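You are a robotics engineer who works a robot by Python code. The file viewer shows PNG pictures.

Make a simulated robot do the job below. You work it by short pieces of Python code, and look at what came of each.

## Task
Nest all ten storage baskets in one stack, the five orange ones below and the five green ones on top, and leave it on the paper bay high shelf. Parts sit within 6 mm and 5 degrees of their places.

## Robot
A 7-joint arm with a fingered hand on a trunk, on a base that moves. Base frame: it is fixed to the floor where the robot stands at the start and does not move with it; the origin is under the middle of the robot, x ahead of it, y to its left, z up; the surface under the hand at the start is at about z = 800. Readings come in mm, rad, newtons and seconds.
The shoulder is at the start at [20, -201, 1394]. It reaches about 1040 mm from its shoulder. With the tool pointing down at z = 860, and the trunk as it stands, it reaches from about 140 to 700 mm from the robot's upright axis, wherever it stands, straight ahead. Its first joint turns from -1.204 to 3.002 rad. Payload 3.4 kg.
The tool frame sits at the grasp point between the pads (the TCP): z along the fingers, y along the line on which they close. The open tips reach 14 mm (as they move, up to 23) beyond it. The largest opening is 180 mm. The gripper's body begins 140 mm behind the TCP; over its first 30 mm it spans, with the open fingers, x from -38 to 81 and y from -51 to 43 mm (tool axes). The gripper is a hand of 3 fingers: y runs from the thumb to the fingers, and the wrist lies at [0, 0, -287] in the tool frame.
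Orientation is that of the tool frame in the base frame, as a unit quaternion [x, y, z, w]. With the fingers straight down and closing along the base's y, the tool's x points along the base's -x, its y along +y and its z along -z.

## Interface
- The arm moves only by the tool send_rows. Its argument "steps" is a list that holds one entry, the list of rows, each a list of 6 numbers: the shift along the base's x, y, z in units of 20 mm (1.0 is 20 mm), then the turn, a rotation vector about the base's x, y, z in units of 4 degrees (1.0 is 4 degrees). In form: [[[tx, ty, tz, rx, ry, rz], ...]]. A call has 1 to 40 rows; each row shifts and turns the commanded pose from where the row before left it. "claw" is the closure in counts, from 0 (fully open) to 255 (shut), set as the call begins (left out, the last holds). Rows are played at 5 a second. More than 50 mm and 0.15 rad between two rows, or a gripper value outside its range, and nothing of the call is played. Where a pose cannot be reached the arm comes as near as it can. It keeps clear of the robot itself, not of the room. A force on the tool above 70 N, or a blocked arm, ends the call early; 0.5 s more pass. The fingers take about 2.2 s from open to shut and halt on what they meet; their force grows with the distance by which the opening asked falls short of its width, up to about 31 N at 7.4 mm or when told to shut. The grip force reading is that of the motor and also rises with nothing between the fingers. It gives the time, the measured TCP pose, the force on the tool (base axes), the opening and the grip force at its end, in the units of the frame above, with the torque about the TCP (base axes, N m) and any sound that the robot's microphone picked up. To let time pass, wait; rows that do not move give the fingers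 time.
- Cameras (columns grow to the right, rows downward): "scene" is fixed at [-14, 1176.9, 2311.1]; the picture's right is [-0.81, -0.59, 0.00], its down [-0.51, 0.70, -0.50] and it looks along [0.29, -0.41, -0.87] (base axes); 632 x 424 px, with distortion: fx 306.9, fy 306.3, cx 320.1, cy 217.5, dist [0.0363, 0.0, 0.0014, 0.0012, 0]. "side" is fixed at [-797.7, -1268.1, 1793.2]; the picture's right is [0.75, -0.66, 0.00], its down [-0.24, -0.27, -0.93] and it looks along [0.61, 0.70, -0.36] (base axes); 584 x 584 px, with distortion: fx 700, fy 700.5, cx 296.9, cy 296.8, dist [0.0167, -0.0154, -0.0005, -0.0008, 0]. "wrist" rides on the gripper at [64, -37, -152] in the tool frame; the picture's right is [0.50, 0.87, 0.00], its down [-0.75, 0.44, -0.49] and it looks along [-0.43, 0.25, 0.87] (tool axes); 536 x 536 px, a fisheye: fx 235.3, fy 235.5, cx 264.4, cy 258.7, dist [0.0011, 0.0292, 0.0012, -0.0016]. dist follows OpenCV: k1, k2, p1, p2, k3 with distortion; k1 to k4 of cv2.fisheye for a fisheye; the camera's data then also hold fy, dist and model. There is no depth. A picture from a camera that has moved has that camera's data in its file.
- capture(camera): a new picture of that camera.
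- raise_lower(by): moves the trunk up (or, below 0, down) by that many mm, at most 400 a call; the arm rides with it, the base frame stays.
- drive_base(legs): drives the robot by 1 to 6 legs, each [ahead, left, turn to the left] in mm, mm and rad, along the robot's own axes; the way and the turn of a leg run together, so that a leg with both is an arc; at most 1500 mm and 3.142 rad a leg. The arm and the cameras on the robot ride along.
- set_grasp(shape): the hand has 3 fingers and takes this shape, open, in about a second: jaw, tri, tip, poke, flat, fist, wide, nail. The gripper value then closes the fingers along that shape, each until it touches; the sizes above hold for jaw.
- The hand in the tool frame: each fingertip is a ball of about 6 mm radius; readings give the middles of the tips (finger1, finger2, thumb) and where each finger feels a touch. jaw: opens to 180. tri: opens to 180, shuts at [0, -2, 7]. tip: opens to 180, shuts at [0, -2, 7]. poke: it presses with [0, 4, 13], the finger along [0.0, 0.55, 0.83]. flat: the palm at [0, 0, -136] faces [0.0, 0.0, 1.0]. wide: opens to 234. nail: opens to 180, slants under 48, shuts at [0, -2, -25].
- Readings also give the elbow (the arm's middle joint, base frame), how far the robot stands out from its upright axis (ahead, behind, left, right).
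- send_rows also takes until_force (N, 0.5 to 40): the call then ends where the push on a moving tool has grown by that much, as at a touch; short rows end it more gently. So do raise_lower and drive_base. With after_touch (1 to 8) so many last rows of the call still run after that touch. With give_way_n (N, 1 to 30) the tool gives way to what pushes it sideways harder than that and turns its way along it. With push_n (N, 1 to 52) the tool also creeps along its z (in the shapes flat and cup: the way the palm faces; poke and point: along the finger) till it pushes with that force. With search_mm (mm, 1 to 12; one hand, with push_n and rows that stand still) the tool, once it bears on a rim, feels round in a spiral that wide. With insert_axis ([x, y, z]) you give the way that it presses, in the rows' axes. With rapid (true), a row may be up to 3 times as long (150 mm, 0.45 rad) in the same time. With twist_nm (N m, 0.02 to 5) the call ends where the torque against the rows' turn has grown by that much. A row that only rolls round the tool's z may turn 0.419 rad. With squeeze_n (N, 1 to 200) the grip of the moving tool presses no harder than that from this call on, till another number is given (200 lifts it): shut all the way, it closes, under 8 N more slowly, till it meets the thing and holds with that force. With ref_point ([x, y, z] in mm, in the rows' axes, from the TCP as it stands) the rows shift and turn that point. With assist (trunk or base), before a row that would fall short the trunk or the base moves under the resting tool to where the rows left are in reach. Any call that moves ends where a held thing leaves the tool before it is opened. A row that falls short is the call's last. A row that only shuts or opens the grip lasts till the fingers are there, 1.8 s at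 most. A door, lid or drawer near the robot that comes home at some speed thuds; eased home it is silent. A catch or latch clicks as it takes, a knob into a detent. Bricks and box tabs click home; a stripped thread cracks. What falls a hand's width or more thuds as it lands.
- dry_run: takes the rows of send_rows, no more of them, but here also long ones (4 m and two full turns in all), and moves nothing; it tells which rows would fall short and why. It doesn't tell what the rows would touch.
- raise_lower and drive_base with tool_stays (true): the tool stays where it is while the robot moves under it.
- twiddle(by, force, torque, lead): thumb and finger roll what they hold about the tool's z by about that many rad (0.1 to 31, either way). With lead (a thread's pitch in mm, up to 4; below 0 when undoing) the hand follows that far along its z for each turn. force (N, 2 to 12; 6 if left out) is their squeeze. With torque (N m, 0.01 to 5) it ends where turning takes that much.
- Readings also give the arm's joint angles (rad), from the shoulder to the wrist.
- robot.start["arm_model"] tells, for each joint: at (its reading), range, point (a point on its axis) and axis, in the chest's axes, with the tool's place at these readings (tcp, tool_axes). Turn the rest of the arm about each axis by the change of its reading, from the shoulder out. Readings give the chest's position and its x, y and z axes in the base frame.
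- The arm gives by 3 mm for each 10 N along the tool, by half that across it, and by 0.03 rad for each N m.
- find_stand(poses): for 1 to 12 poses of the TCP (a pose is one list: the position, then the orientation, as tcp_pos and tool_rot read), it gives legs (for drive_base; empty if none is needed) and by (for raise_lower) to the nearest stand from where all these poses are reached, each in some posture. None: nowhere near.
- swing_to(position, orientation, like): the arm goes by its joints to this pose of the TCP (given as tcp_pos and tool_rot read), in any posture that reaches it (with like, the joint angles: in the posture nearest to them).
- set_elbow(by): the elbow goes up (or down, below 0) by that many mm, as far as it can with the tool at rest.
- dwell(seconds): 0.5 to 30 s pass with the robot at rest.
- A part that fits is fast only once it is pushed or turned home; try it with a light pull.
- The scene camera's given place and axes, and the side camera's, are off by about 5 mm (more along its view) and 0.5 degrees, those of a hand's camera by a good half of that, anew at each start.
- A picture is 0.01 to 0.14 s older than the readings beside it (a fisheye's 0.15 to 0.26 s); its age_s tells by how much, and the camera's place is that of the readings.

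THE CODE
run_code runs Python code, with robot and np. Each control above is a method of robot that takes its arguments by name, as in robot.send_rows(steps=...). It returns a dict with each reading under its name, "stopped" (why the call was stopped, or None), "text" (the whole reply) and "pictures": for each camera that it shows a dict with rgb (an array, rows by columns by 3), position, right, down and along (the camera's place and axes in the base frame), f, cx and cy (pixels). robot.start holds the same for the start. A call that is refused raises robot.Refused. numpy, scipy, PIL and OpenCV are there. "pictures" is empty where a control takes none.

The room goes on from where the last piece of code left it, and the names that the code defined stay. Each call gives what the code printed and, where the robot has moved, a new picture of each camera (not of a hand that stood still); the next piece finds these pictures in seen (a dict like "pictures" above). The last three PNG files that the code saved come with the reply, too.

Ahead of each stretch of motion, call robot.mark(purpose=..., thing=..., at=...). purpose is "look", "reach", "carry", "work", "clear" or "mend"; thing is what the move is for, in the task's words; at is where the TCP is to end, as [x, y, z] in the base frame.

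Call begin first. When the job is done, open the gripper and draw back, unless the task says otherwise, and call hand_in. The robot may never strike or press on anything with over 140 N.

Request:
begin()

```text
The code runs in /workdir/runs/start0.
t: 0.0
tcp_pos: [285.6, -405.3, 1394.0]
tool_rot: [0.0, 1.0, 0.001, 0.0]
force: [0.5, 0.5, -0.7]
wrist_torque: [0.02, -0.02, 0.0]
finger_gap: 179.9
grasp_force: 0.2
shape: jaw
fingertips: [[82.6, 47.8, 7.5], [-82.5, 47.9, 6.6], [0.2, -96.1, 6.9]]
joint angles: [0.447, 2.21, -0.108, 1.92, -0.892, 1.717, 1.787]
elbow: [-47.6, -512.2, 1611.0]
trunk travel left (down, up): [-500.0, 43.0]
robot x, y, heading: [-0.4, -3.1, 0.004]
stands out: [376.0, 261.0, 246.0, 600.0]
chest position: [0.4, -7.9, 1393.4]
chest axes: [[1.0, 0.0, -0.0019], [0.0, 1.0, 0.0056], [0.0019, -0.0056, 1.0]]
at 0 s; pictures: scene, wrist, side
```

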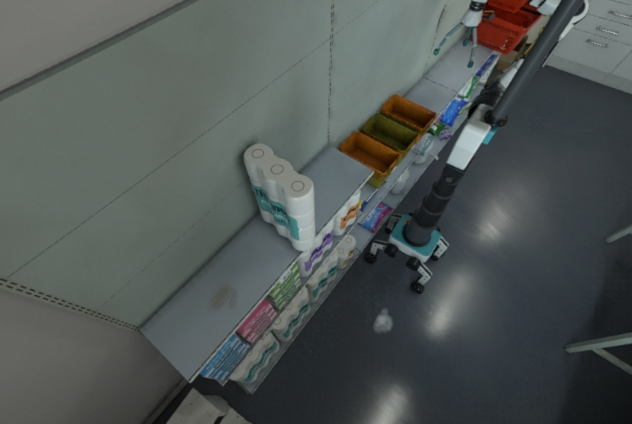

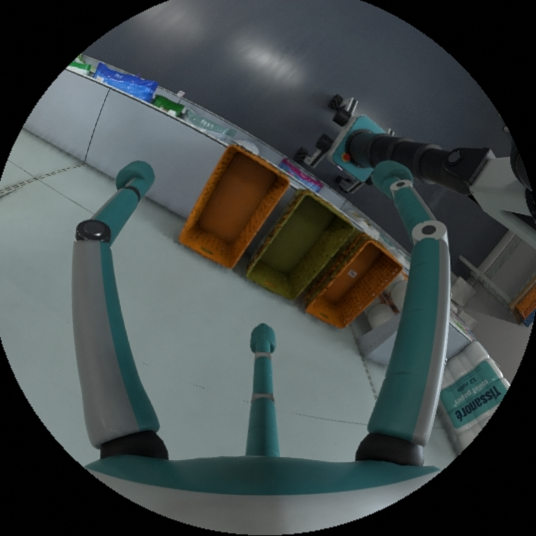

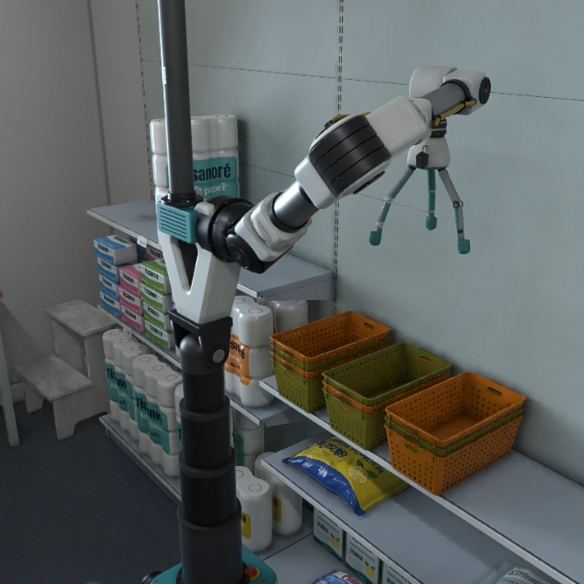

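```python
import cv2, numpy as np
from PIL import Image
print(robot.start.keys())
for k,v in robot.start.items():
    if k not in('pictures','text'): print(k,v)
P=robot.start['pictures']
for k,v in P.items():
    print(k,{a:b for a,b in v.items() if a!='rgb'})
def crop(p,x0,y0,x1,y1,s,name,gain=1.0):
    im=p['rgb'][y0:y1,x0:x1].astype(np.float32)*gain
    im=cv2.resize(np.clip(im,0,255).astype(np.uint8),None,fx=s,fy=s,interpolation=cv2.INTER_CUBIC)
    Image.fromarray(im).save(name)
crop(P['side'],250,290,550,510,4,'a.png',1.5)
crop(P['scene'],310,70,470,210,7,'b.png',1.5)
crop(P['wrist'],160,120,420,340,4,'c.png',1.5)
```

```text
dict_keys(['stopped', 'text', 't', 'tcp_pos', 'tool_rot', 'force', 'wrist_torque', 'finger_gap', 'grasp_force', 'shape', 'fingertips', 'joint angles', 'elbow', 'trunk travel left (down, up)', 'robot x, y, heading', 'stands out', 'chest position', 'chest axes', 'pictures', 'arm_model'])
stopped None
t 0.0
tcp_pos [285.6, -405.3, 1394.0]
tool_rot [0.0, 1.0, 0.001, 0.0]
force [0.5, 0.5, -0.7]
wrist_torque [0.02, -0.02, 0.0]
finger_gap 179.9
grasp_force 0.2
shape jaw
fingertips [[82.6, 47.8, 7.5], [-82.5, 47.9, 6.6], [0.2, -96.1, 6.9]]
joint angles [0.447, 2.21, -0.108, 1.92, -0.892, 1.717, 1.787]
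elbow [-47.6, -512.2, 1611.0]
trunk travel left (down, up) [-500.0, 43.0]
robot x, y, heading [-0.4, -3.1, 0.004]
stands out [376.0, 261.0, 246.0, 600.0]
chest position [0.4, -7.9, 1393.4]
chest axes [[1.0, 0.0, -0.0019], [0.0, 1.0, 0.0056], [0.0019, -0.0056, 1.0]]
arm_model {'at': [0.4468, 2.20889, -0.10891, 1.91969, -0.89221, 1.71723, 1.78757], 'range': [[-1.15192, 2.96706], [-0.40143, 2.56563], [-2.56563, 2.56563], [0.03491, 2.51327], [-2.86234, 2.86234], [-2.00713, 2.00713], [-3.00197, 3.00197]], 'point': [[19.0, -118.2, 1.2], [19.0, -193.2, 1.7], [-10.8, -285.5, 64.2], [-50.2, -503.1, 221.3], [62.0, -503.5, 258.1], [281.0, -386.9, 292.5], [281.1, -387.5, 237.5]], 'axis': [[0.0, -1.0, 0.0056], [-0.9015, -0.0024, -0.4328], [-0.2578, -0.8002, 0.5415], [-0.2476, 0.5964, 0.7635], [0.9658, 0.2146, 0.1456], [-0.2154, 0.9765, -0.0106], [0.002, -0.0104, -0.9999]], 'slides': [False, False, False, False, False, False, False], 'tcp': [281.6, -389.9, 5.3], 'tool_axes': [[-1.0, -0.0003, -0.002], [-0.0003, 0.9999, -0.0104], [0.002, -0.0104, -0.9999]]}
scene {'position': array([ -14. , 1176.9, 2311.1]), 'right': array([-0.8096, -0.587 ,  0.    ]), 'down': array([-0.5079,  0.7005, -0.5014]), 'along': array([ 0.2943, -0.4059, -0.8652]), 'f': 306.9, 'cx': 320.1, 'cy': 217.5, 'fy': 306.3, 'dist': array([0.0363, 0.    , 0.0014, 0.0012, 0.    ]), 'model': 'radial', 'age_s': 0.051}
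wrist {'position': array([ 219.3, -442.1, 1545.3]), 'right': array([-0.5011,  0.8654,  0.0012]), 'down': array([0.7538, 0.436 , 0.4916]), 'along': array([ 0.4249,  0.2473, -0.8708]), 'f': 235.3, 'cx': 264.4, 'cy': 258.7, 'fy': 235.5, 'dist': array([ 0.0011,  0.0292,  0.0012, -0.0016]), 'model': 'fisheye', 'age_s': 0.188}
side {'position': array([ -797.7, -1268.1,  1793.2]), 'right': array([ 0.7525, -0.6586,  0.    ]), 'down': array([-0.2389, -0.273 , -0.9319]), 'along': array([ 0.6137,  0.7013, -0.3627]), 'f': 700.0, 'cx': 296.9, 'cy': 296.8, 'fy': 700.5, 'dist': array([ 0.0167, -0.0154, -0.0005, -0.0008,  0.    ]), 'model': 'radial', 'age_s': 0.049}
at 0 s; pictures: a.png, b.png, c.png
```

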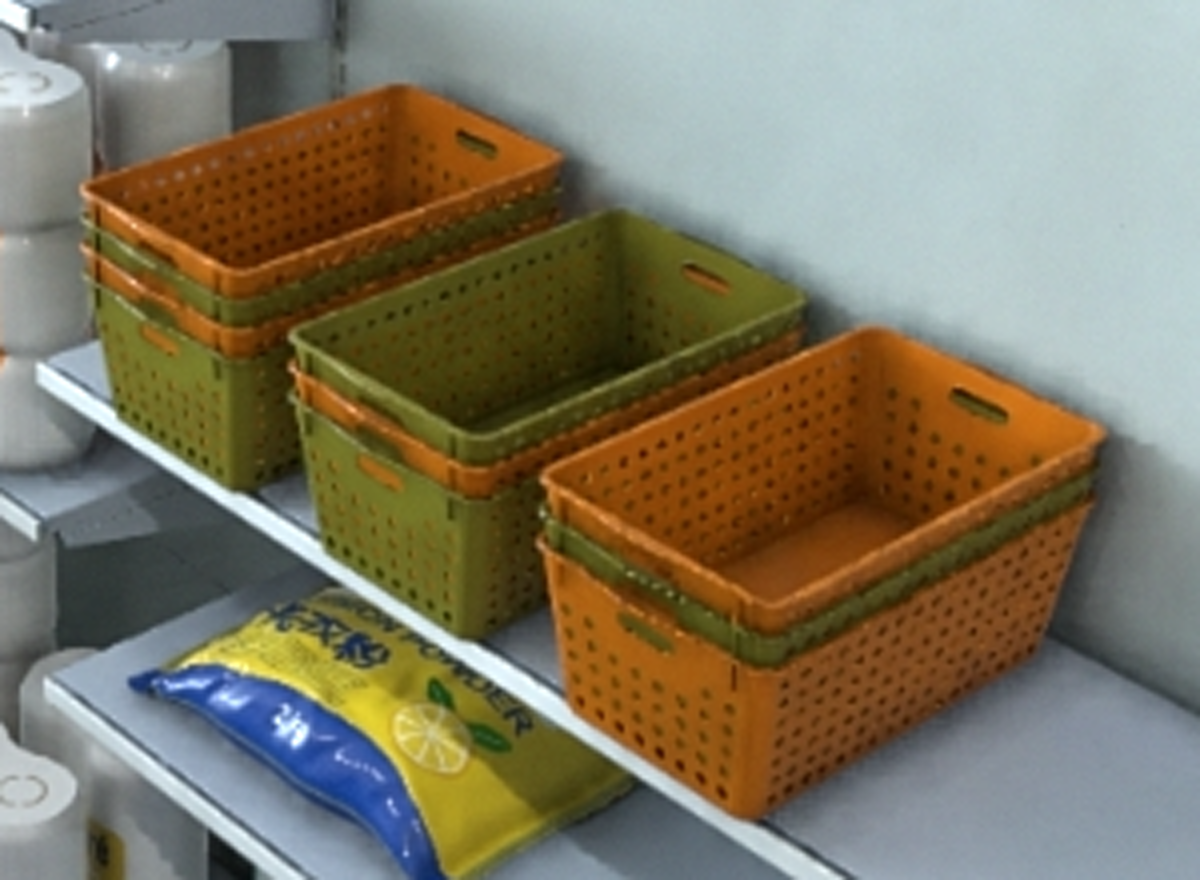

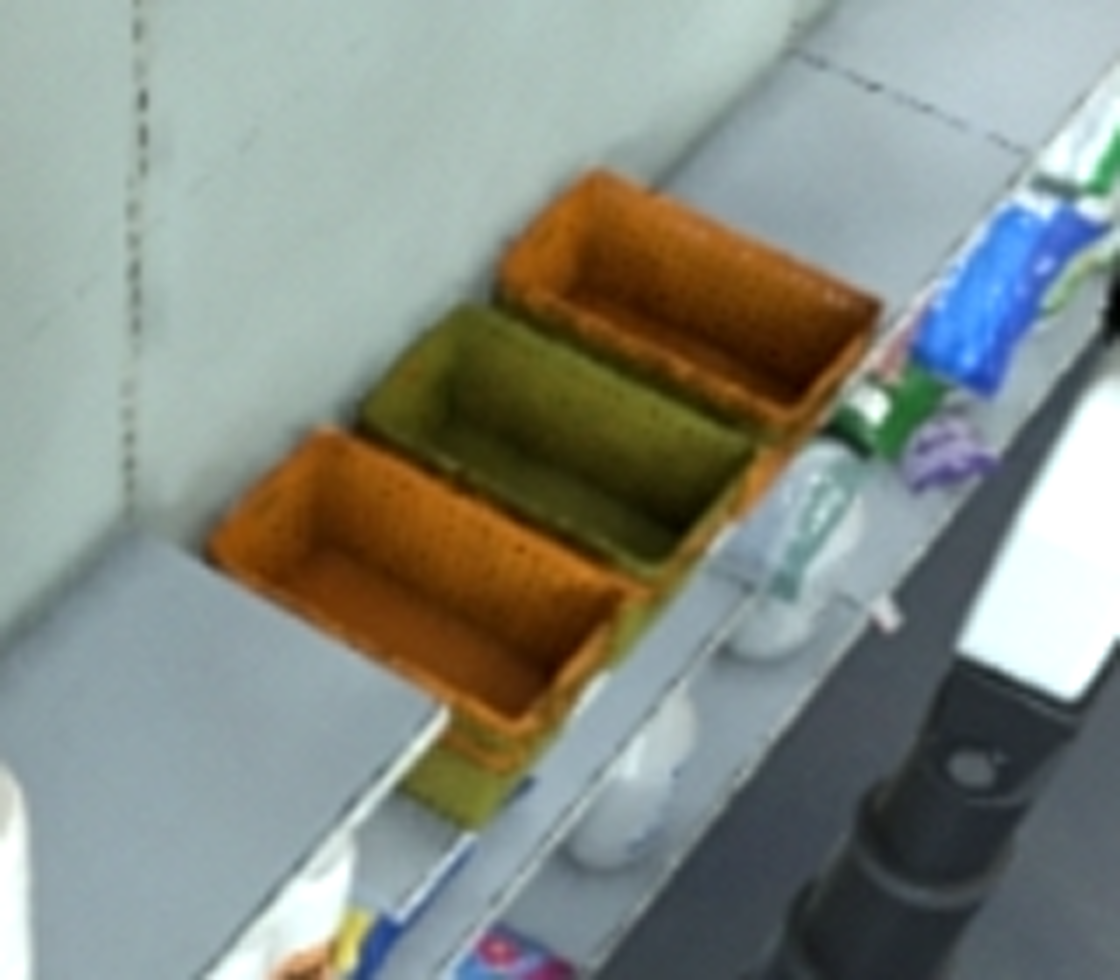

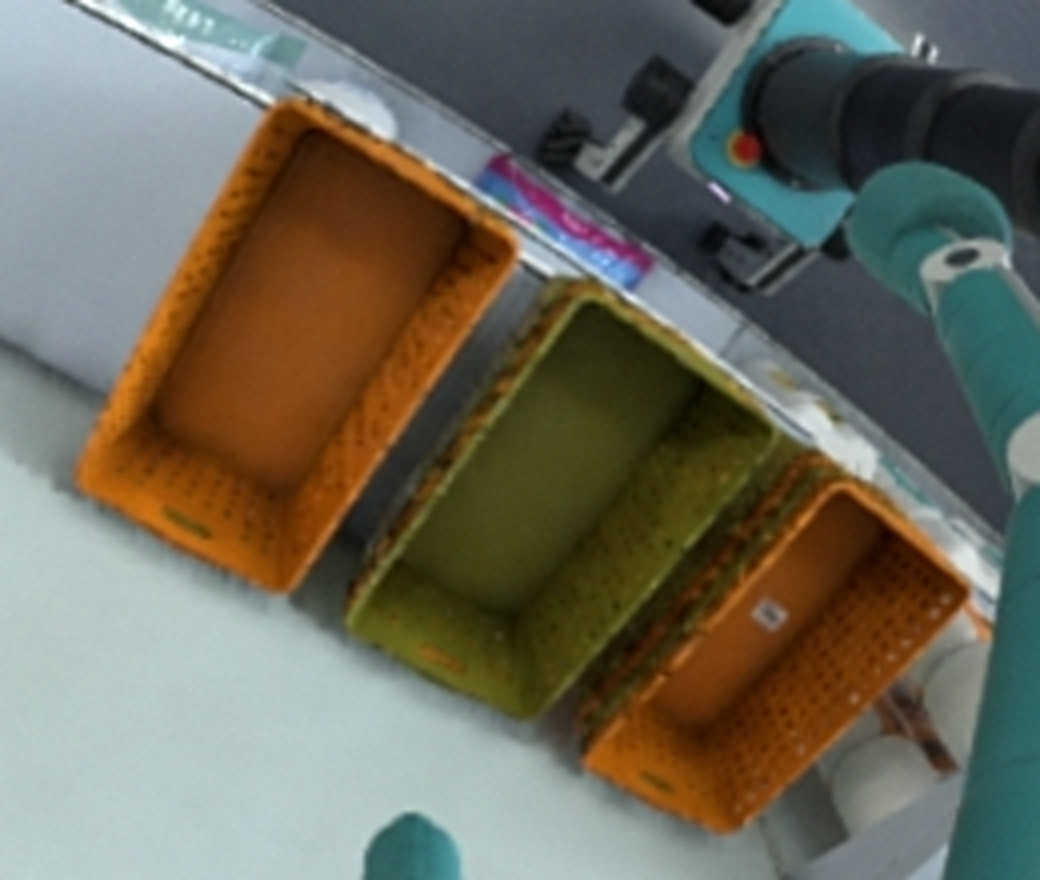

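```python
crop(P['wrist'],320,240,390,310,14,'a.png',1.6)
crop(P['side'],60,90,360,390,4,'b.png',1.4)
crop(P['scene'],120,100,400,400,4,'c.png',1.4)
```

```text
at 0 s; pictures: a.png, b.png, c.png
```

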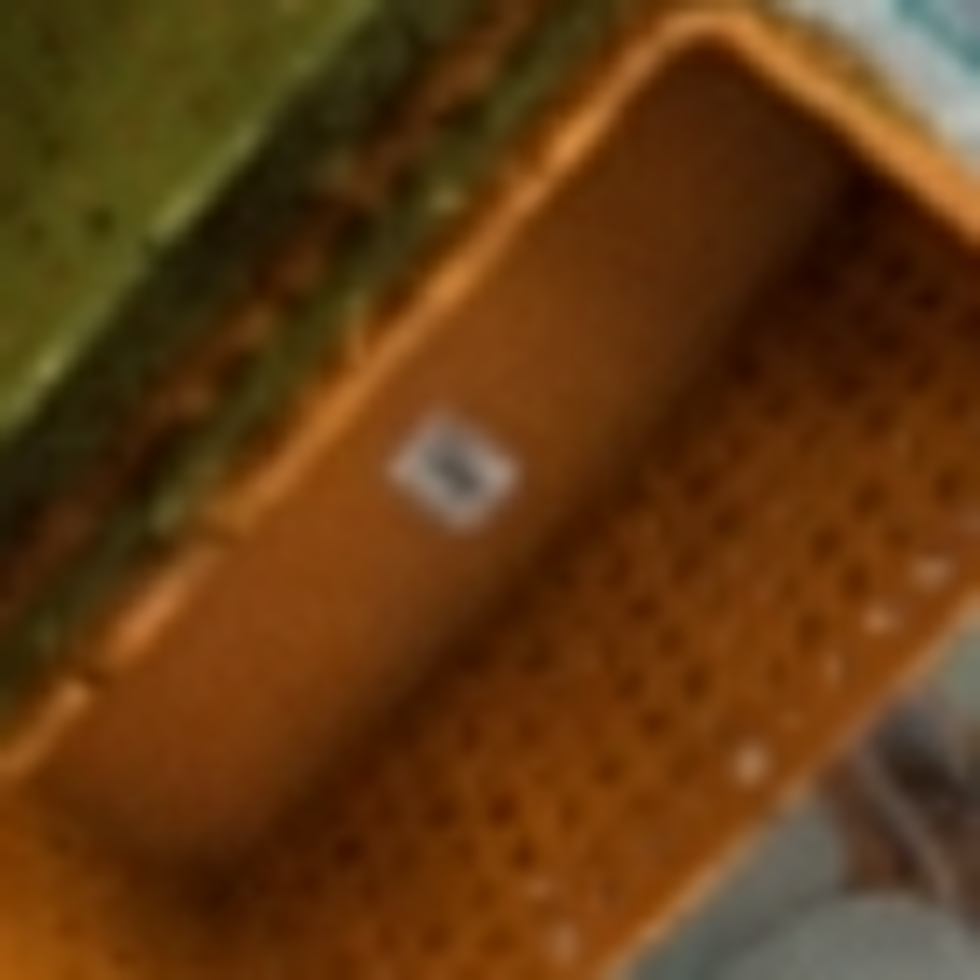

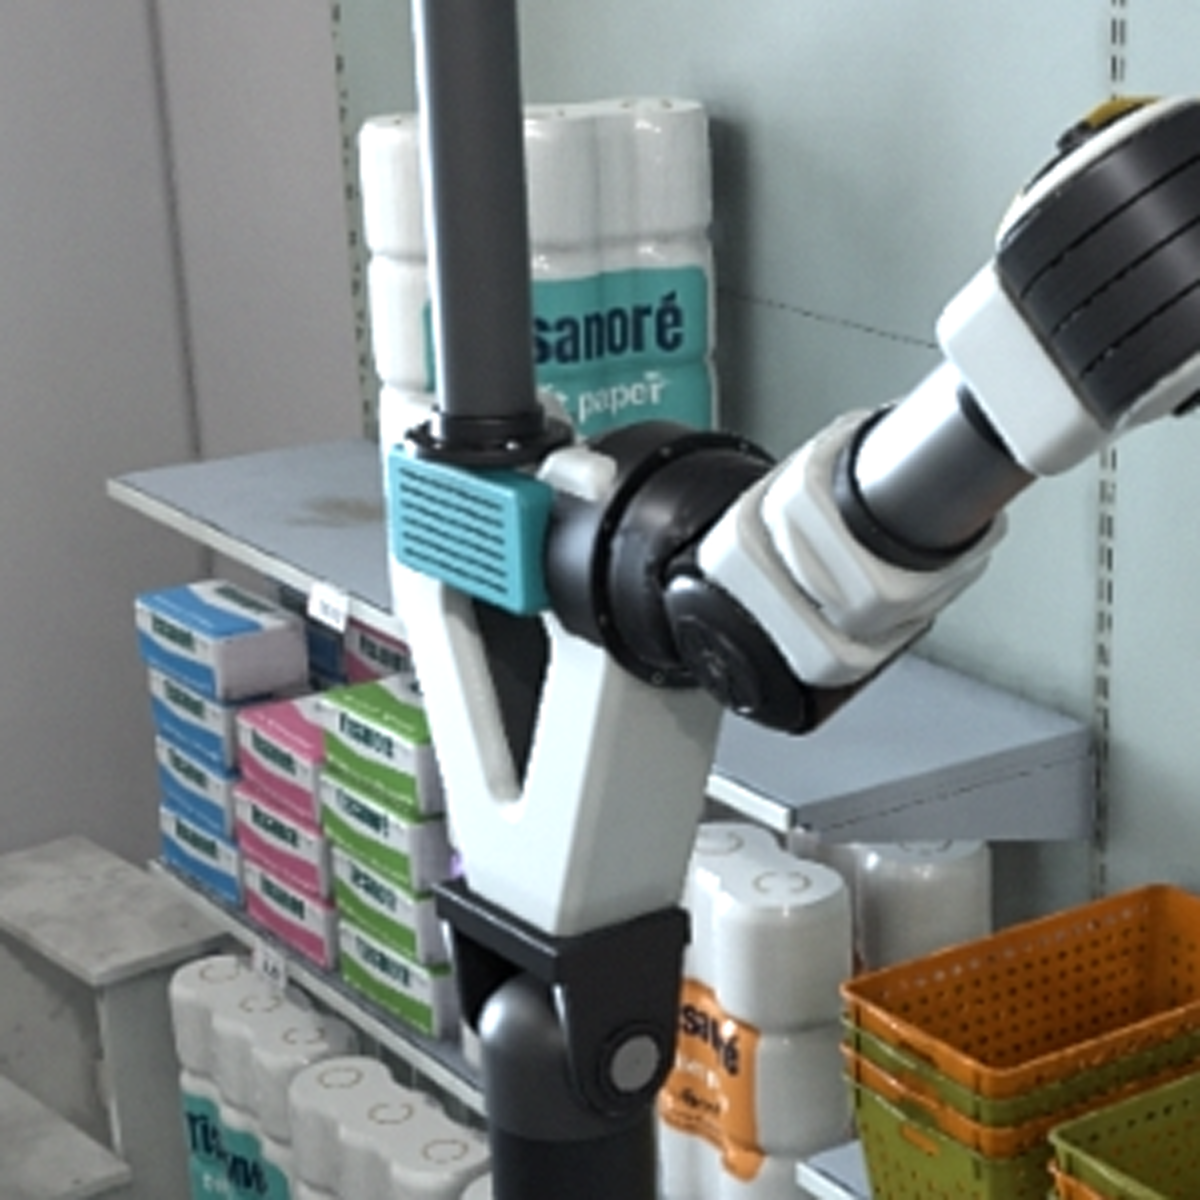

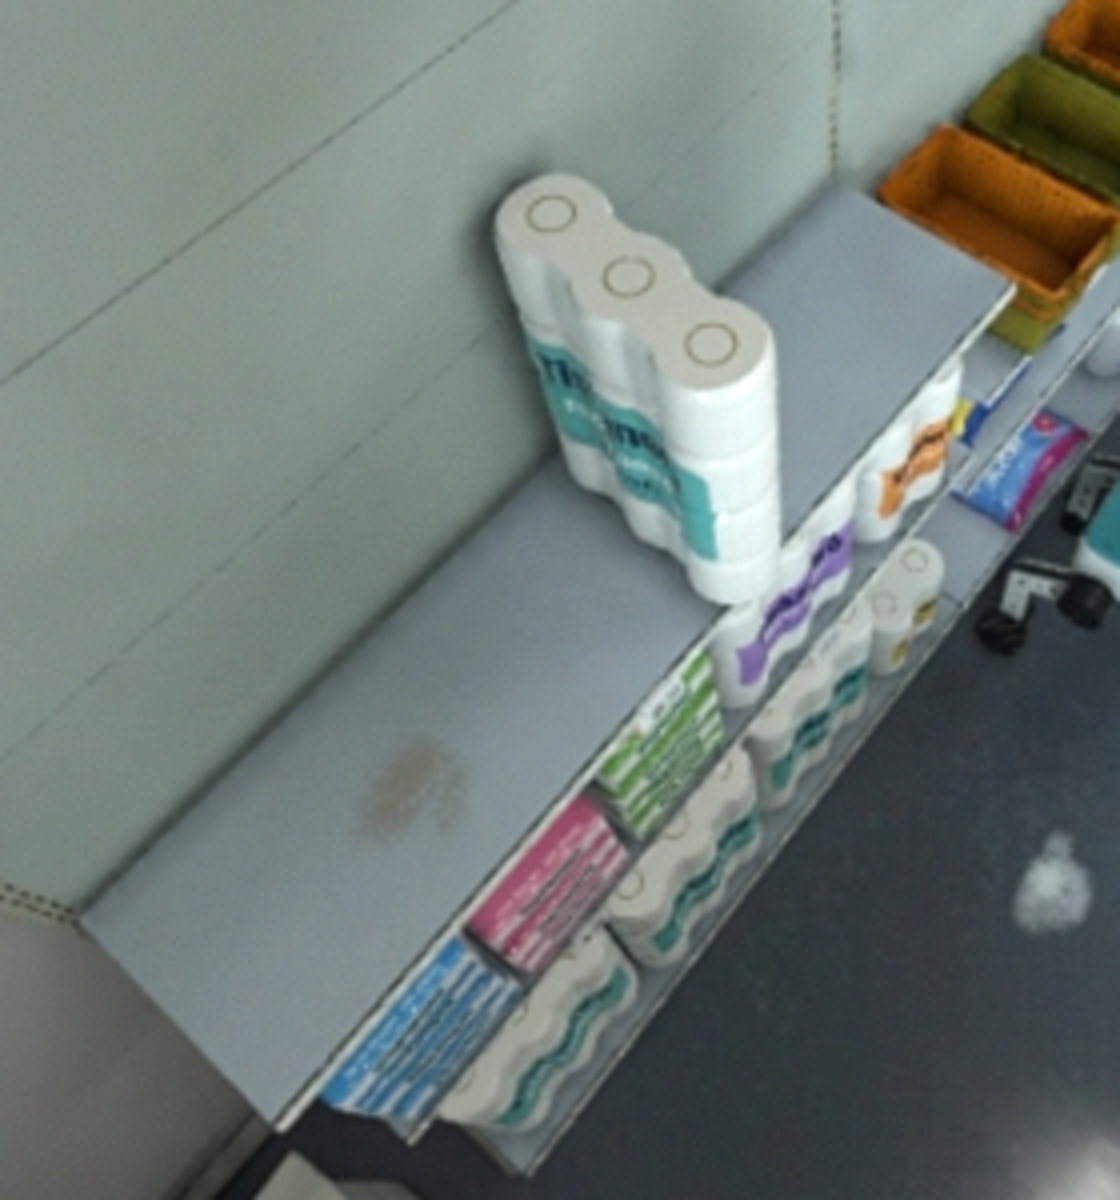

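```python
from scipy.optimize import least_squares
from scipy.spatial.transform import Rotation as Rot
np.set_printoptions(precision=1,suppress=True,linewidth=150)
def camR(p): return np.array([p['right'],p['down'],p['along']],float)
def K(p): return np.array([[p['f'],0,p['cx']],[0,p['fy'],p['cy']],[0,0,1.]])
def proj(p,X):
    X=np.atleast_2d(np.array(X,float)); c=(X-p['position'])@camR(p).T
    d=np.array(p['dist'],float)
    if p['model']=='fisheye':
        r=np.hypot(c[:,0],c[:,1])+1e-12; th=np.arctan2(r,c[:,2])
        td=th*(1+d[0]*th**2+d[1]*th**4+d[2]*th**6+d[3]*th**8)
        x=td*c[:,0]/r; y=td*c[:,1]/r
    else:
        a=c[:,0]/c[:,2]; b=c[:,1]/c[:,2]; r2=a*a+b*b
        k=1+d[0]*r2+d[1]*r2**2+d[4]*r2**3
        x=a*k+2*d[2]*a*b+d[3]*(r2+2*a*a); y=b*k+d[2]*(r2+2*b*b)+2*d[3]*a*b
    return np.c_[x*p['f']+p['cx'],y*p['fy']+p['cy']]
def ray(p,uv):
    d=np.array(p['dist'],float)
    if p['model']=='fisheye':
        x=(uv[0]-p['cx'])/p['f']; y=(uv[1]-p['cy'])/p['fy']; td=np.hypot(x,y); th=td
        for i in range(30):
            f=th*(1+d[0]*th**2+d[1]*th**4+d[2]*th**6+d[3]*th**8)-td
            df=1+3*d[0]*th**2+5*d[1]*th**4+7*d[2]*th**6+9*d[3]*th**8
            th-=f/df
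        c=np.array([np.sin(th)*x/td,np.sin(th)*y/td,np.cos(th)])
    else:
        u=cv2.undistortPoints(np.array([[uv]],float),K(p),d)[0,0]; c=np.array([u[0],u[1],1]); c/=np.linalg.norm(c)
    return c@camR(p)
def onplane(p,uv,ax,val):
    r=ray(p,uv); return p['position']+r*(val-p['position'][ax])/r[ax]
def tri(obs):
    A=np.zeros((3,3));b=np.zeros(3)
    for p,uv in obs:
        r=ray(p,uv);M=np.eye(3)-np.outer(r,r);A+=M;b+=M@p['position']
    X=np.linalg.solve(A,b)
    return X,[np.round(proj(p,X)[0]-uv,1) for p,uv in obs]
def un(x0,y0,s): return lambda u,v:(x0+(u+.5)/s-.5,y0+(v+.5)/s-.5)
si=un(250,290,4); sc=un(310,70,7); wr=un(160,120,4)
S,C,W=P['side'],P['scene'],P['wrist']
pts={
'A front-left':[(S,si(80,187)),(W,wr(972,590)),(C,sc(522,738))],
'A front-right':[(S,si(236,280)),(W,wr(838,477)),(C,sc(645,590))],
'A back-left':[(S,si(402,82)),(W,wr(732,838)),(C,sc(203,550))],
'A back-right':[(S,si(568,156)),(W,wr(580,765)),(C,sc(325,425))],
'B front-left':[(S,si(288,332)),(W,wr(780,425)),(C,sc(650,580))],
'B front-right':[(S,si(474,447)),(W,wr(585,287)),(C,sc(762,447))],
'B back-left':[(S,si(618,207)),(W,wr(528,722)),(C,sc(355,418))],
'B back-right':[(S,si(810,298)),(W,wr(345,628)),(C,sc(465,298))],
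'C front-left':[(S,si(538,473)),(W,wr(523,240)),(C,sc(778,425))],
'C front-right':[(S,si(772,613)),(W,wr(285,93)),(C,sc(885,303))],
'C back-left':[(S,si(870,323)),(W,wr(283,598)),(C,sc(495,280))],
'C back-right':[(S,si(1110,430)),(W,wr(72,482)),(C,sc(598,167))],
}
for k,o in pts.items(): print(k,*tri(o))
si2=un(60,90,4); sc2=un(120,100,4)
print('high shelf FR',*tri([(S,si2(790,808)),(C,sc2(1017,285))]))
print('high shelf BR',*tri([(S,si2(1090,727)),(C,sc2(838,185))]))
print('high shelf FL',*tri([(S,si2(107,480)),(C,sc2(277,1130))]))
print('low shelf FL',*tri([(S,si(38,363)),(C,sc(470,838))]))
```

```text
A front-left [311.7 123.7 976.8] [array([-2.1,  2. ]), array([-1.1,  3. ]), array([ 1. , -0.3])]
A front-right [301.1 -57.2 981.1] [array([-0.4,  0.2]), array([-1.5,  2.9]), array([1.3, 0.6])]
A back-left [620.  113.7 977.9] [array([-1.8,  1. ]), array([-1.7,  2.4]), array([0.8, 0.4])]
A back-right [613.6 -64.3 976.8] [array([-0.8,  1.3]), array([-1.3,  3.1]), array([1. , 0.7])]
B front-left [305.6 -99.9 953. ] [array([-1.1,  2.1]), array([-1.8,  5.8]), array([2.4, 0.4])]
B front-right [ 296.3 -279.1  956.5] [array([ 0.9, -0.3]), array([-1.9,  5. ]), array([2.3, 1.3])]
B back-left [ 611.6 -113.4  951.7] [array([-1.2,  2.2]), array([-0.8,  3.2]), array([0.8, 0.2])]
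B back-right [ 603.7 -289.5  954.4] [array([-0.1,  0.7]), array([-1.5,  3.6]), array([1.2, 1.2])]
C front-left [ 297.7 -324.7  951.6] [array([-0.5,  2.2]), array([-1.8,  7.8]), array([3. , 0.5])]
C front-right [ 287.  -504.2  955.8] [array([-0. , -0.5]), array([-2.8,  6.4]), array([2.6, 1.2])]
C back-left [ 602.3 -338.3  950.4] [array([-0.2,  2.4]), array([0.1, 3.3]), array([0.9, 0. ])]
C back-right [ 594.3 -519.2  954. ] [array([0.4, 1.7]), array([-0.6,  4.3]), array([1.4, 0.7])]
high shelf FR [ 347.   215.5 1079.9] [array([-0.7,  0.4]), array([-0.2, -0.4])]
high shelf BR [ 632.5  205.2 1076.8] [array([-1.1,  0.8]), array([-0.3, -0.8])]
high shelf FL [ 391.3 1404.  1084.5] [array([-1.7,  0.5]), array([-0.9, -1.8])]
low shelf FL [315.8 149.9 842.4] [array([ 4.5, -2.9]), array([1.3, 2.3])]
at 0 s; pictures: none, as the robot has not moved
```

```python
r=robot.capture(camera='wrist'); print(r['text']); W1=r['pictures']['wrist']
print({a:b for a,b in W1.items() if a!='rgb'})
S1=robot.capture(camera='side')['pictures']['side']; C1=robot.capture(camera='scene')['pictures']['scene']
crop(W1,160,120,420,340,4,'a.png',1.5)
crop(W1,0,0,536,536,2,'b.png',1.3)
crop(S1,0,0,584,584,2,'c.png',1.3)
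```

```text
taken
{'position': array([ 219.3, -442.1, 1545.3]), 'right': array([-0.5,  0.9,  0. ]), 'down': array([0.8, 0.4, 0.5]), 'along': array([ 0.4,  0.2, -0.9]), 'f': 235.3, 'cx': 264.4, 'cy': 258.7, 'fy': 235.5, 'dist': array([ 0.,  0.,  0., -0.]), 'model': 'fisheye', 'age_s': 0.188}
at 0 s; pictures: a.png, b.png, c.png
```

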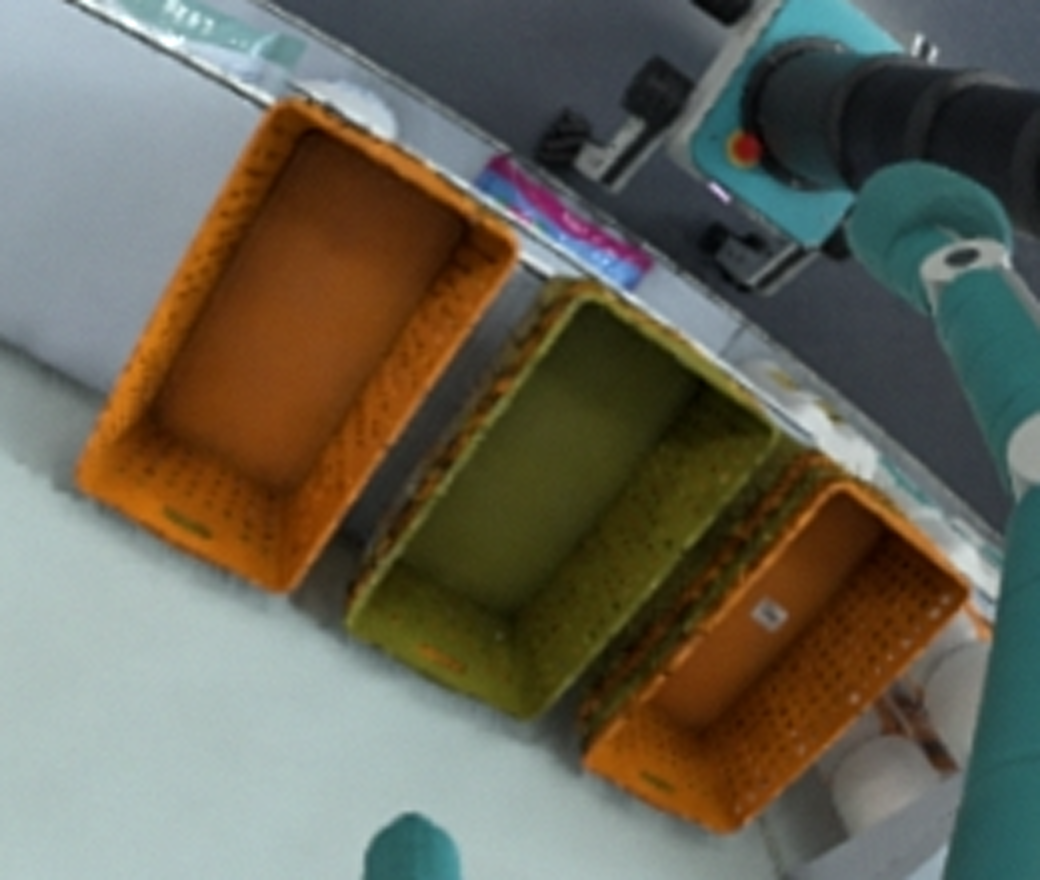

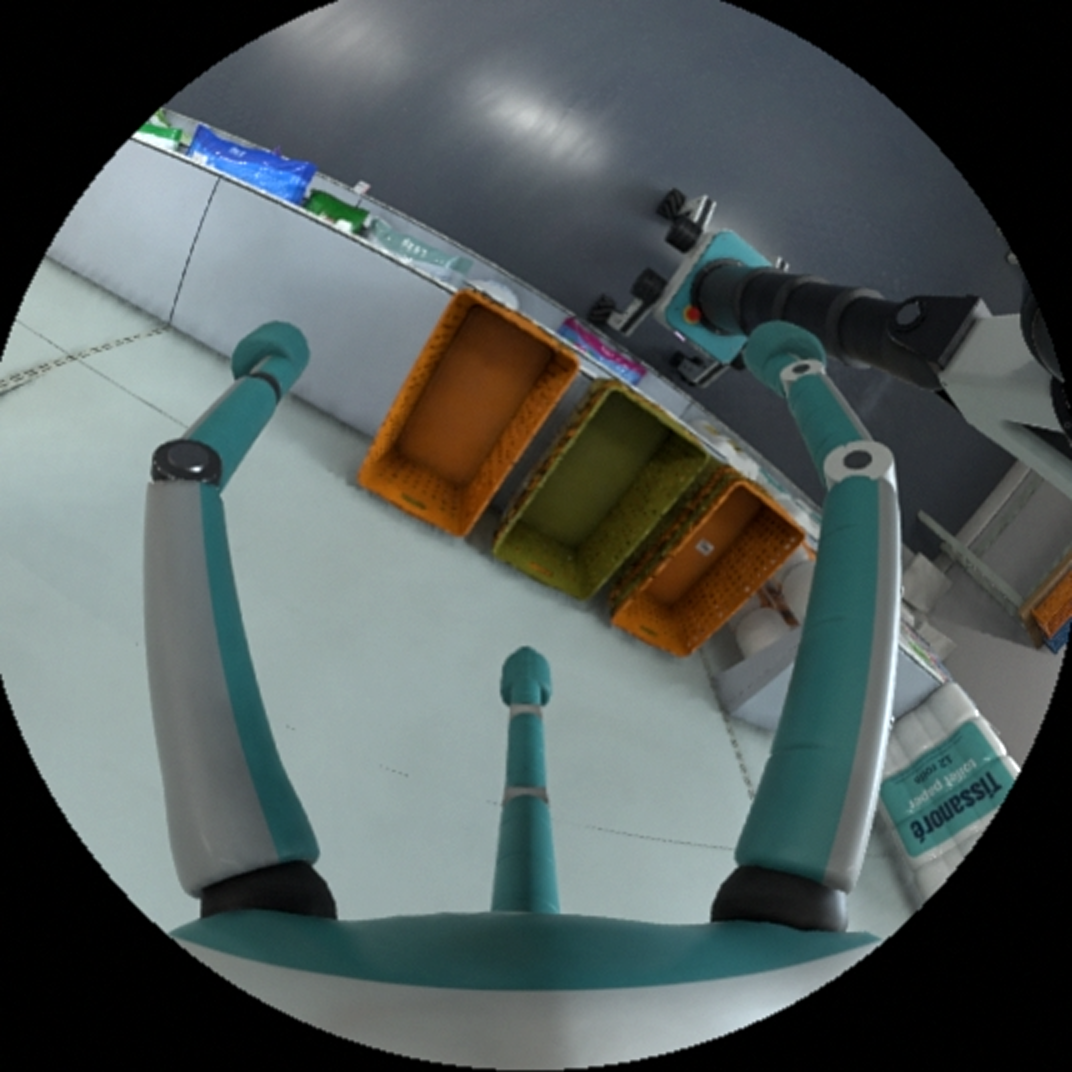

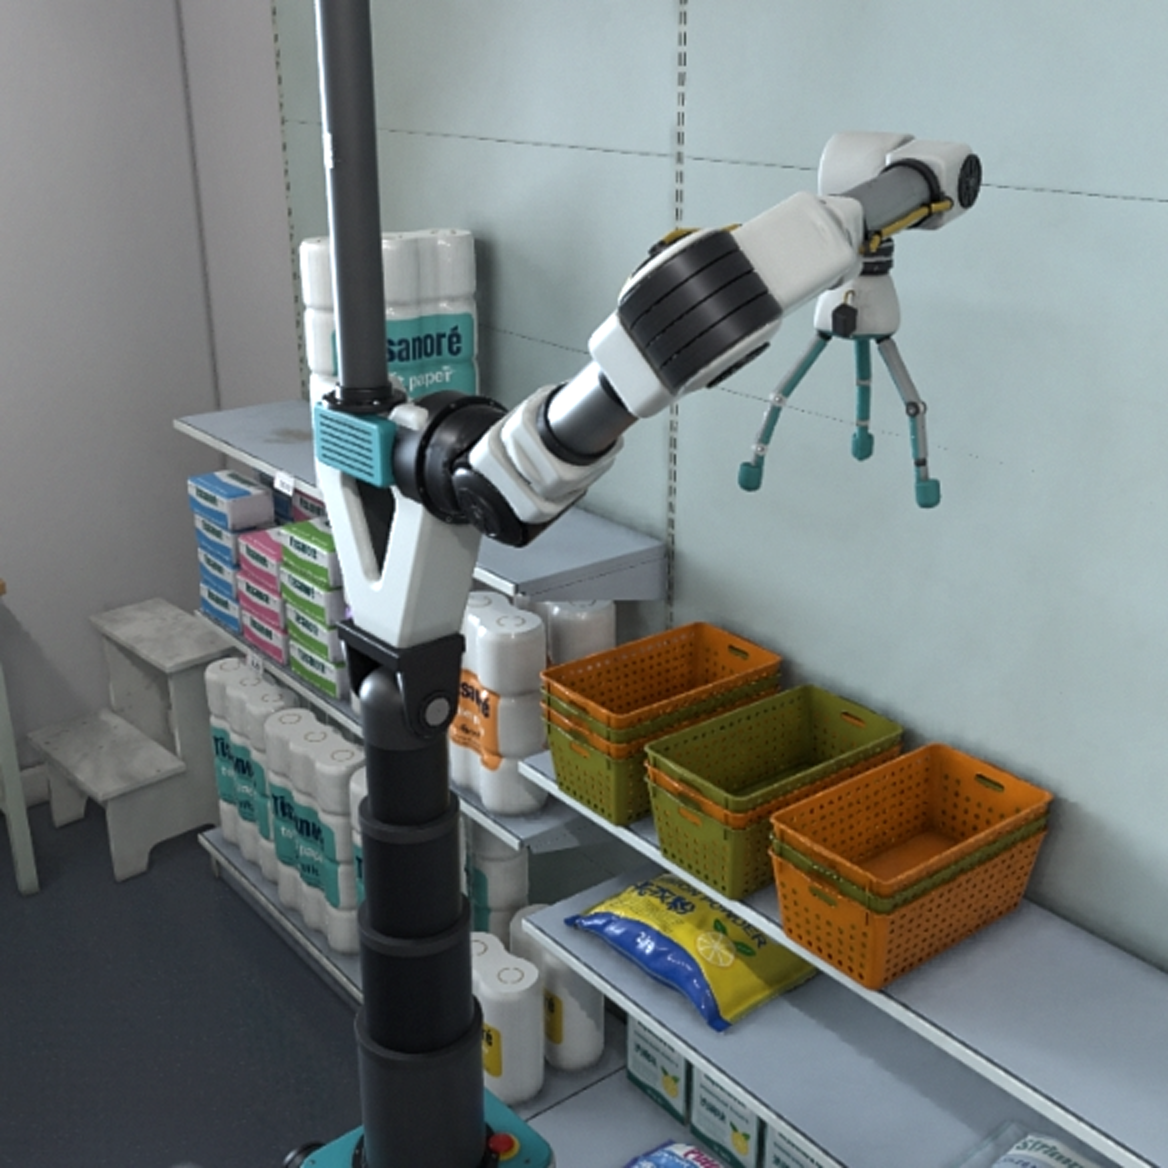

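```python
st=robot.start
Rt=Rot.from_quat(st['tool_rot']).as_matrix(); tips=np.array(st['fingertips'])@Rt.T+st['tcp_pos']
print(tips); print(proj(W,tips)); print(proj(S,tips)); print(proj(C,tips))
def overlay(p,box,s,name,pts=None,lines=None,gain=1.4):
    x0,y0,x1,y1=box
    im=np.clip(p['rgb'][y0:y1,x0:x1].astype(np.float32)*gain,0,255).astype(np.uint8)
    im=cv2.resize(im,None,fx=s,fy=s,interpolation=cv2.INTER_CUBIC)
    T=lambda uv:((uv-[x0,y0]+.5)*s-.5)
    if pts is not None:
        for q in T(proj(p,pts)): cv2.circle(im,(int(round(q[0])),int(round(q[1]))),3,(255,0,0),-1)
    for L in (lines or []):
        q=T(proj(p,L)); cv2.polylines(im,[np.round(q*16).astype(np.int32)],False,(255,0,255),1,cv2.LINE_AA,4)
    if name: Image.fromarray(im).save(name)
    return im
overlay(W,(100,130,440,380),3,'a.png',tips)
overlay(S,(340,140,500,280),6,'b.png',tips)
overlay(C,(400,0,520,100),8,'c.png',tips)
```

```text
[[ 203.  -357.5 1386.6]
 [ 368.1 -357.4 1387.5]
 [ 285.4 -501.4 1386.9]]
[[376.5 184.9]
 [262.9 332.3]
 [147.8 184.4]]
[[373.5 242.4]
 [426.3 227.2]
 [457.8 250.3]]
[[472.5  66.5]
 [440.3  54.4]
 [468.3  45.8]]
at 0 s; pictures: a.png, b.png, c.png
```

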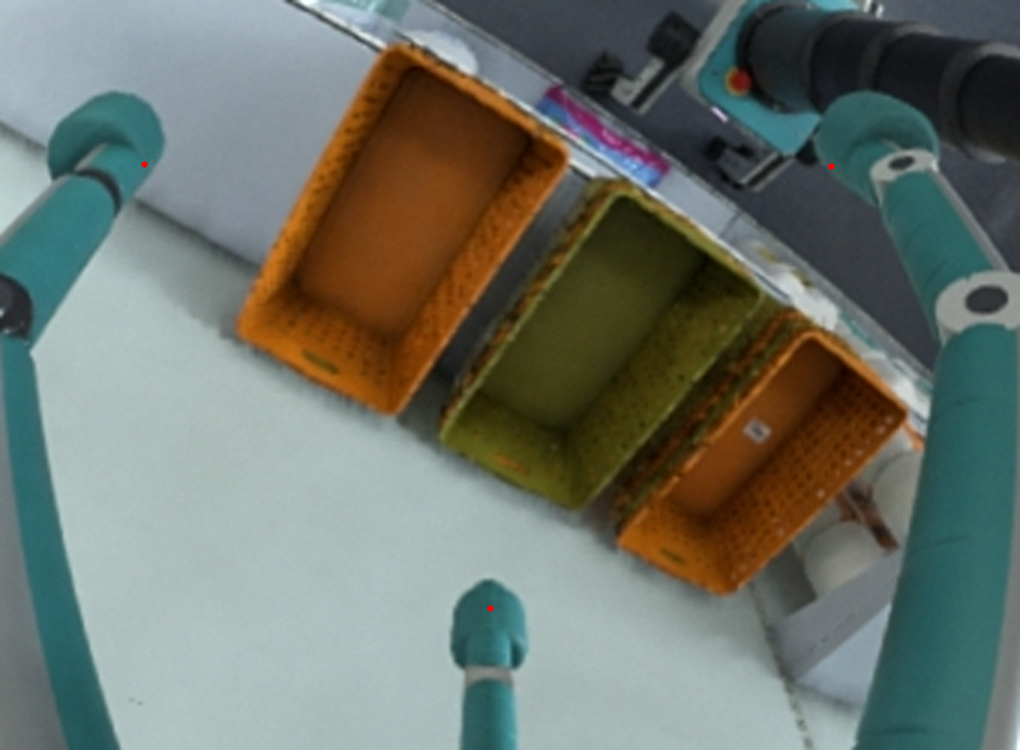

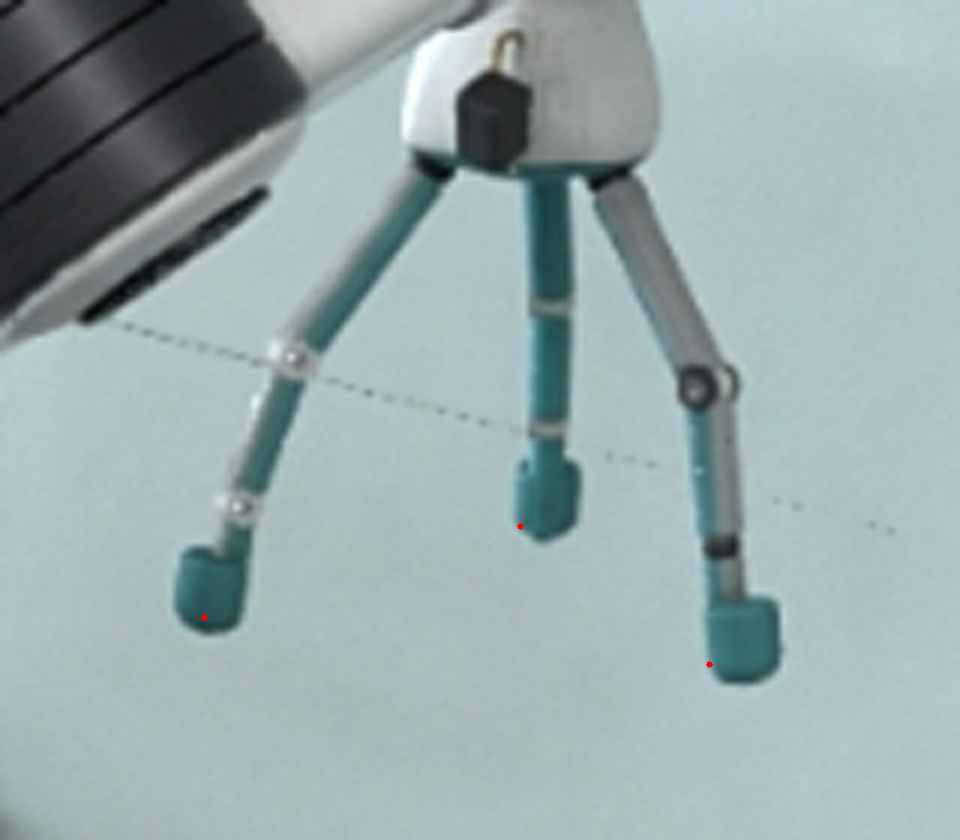

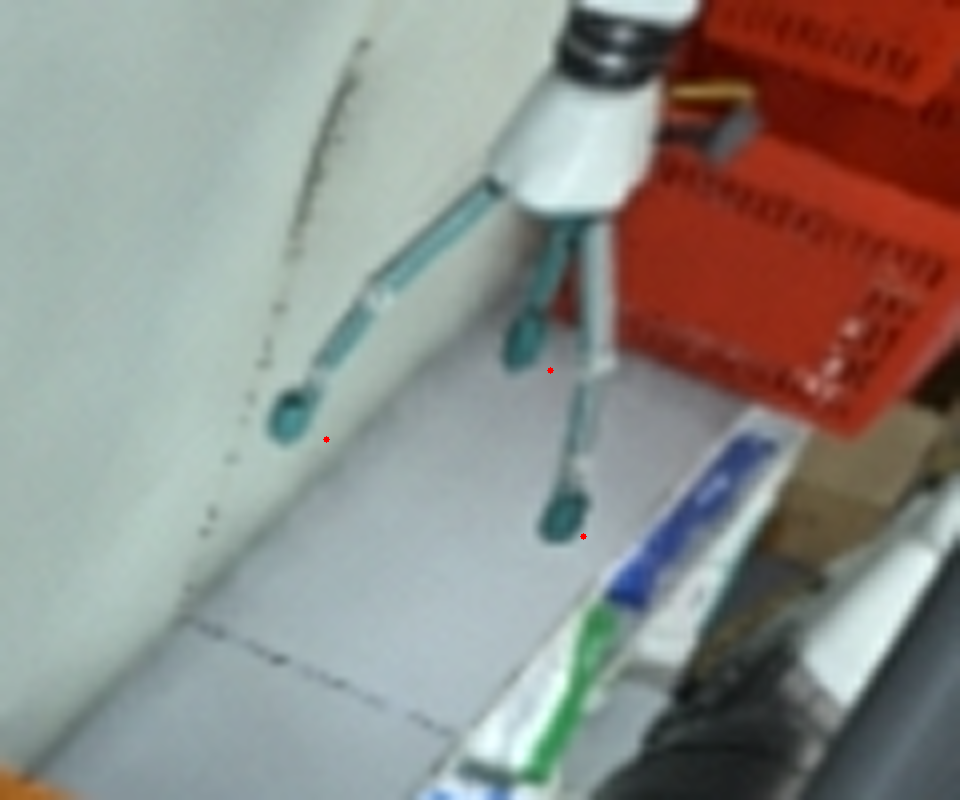

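```python
def avg(cam,n=1):
    p=robot.capture(camera=cam)['pictures'][cam]; return p
def grid(p,box,s,name,gain=1.5,step=10):
    im=overlay(p,box,s,None,gain=gain)
    x0,y0,x1,y1=box
    for x in range((x0//step+1)*step,x1,step):
        X=int((x-x0+.5)*s-.5); cv2.line(im,(X,0),(X,8),(255,255,0),1); cv2.putText(im,str(x),(X-12,20),0,0.4,(255,255,0),1)
    for y in range((y0//step+1)*step,y1,step):
        Y=int((y-y0+.5)*s-.5); cv2.line(im,(0,Y),(8,Y),(255,255,0),1); cv2.putText(im,str(y),(10,Y+4),0,0.4,(255,255,0),1)
    Image.fromarray(im).save(name)
grid(S1,(375,360,535,505),8,'a.png')
grid(S1,(225,240,400,425),7,'b.png')
grid(C1,(290,30,510,230),6,'c.png')
```

```text
at 0 s; pictures: a.png, b.png, c.png
```

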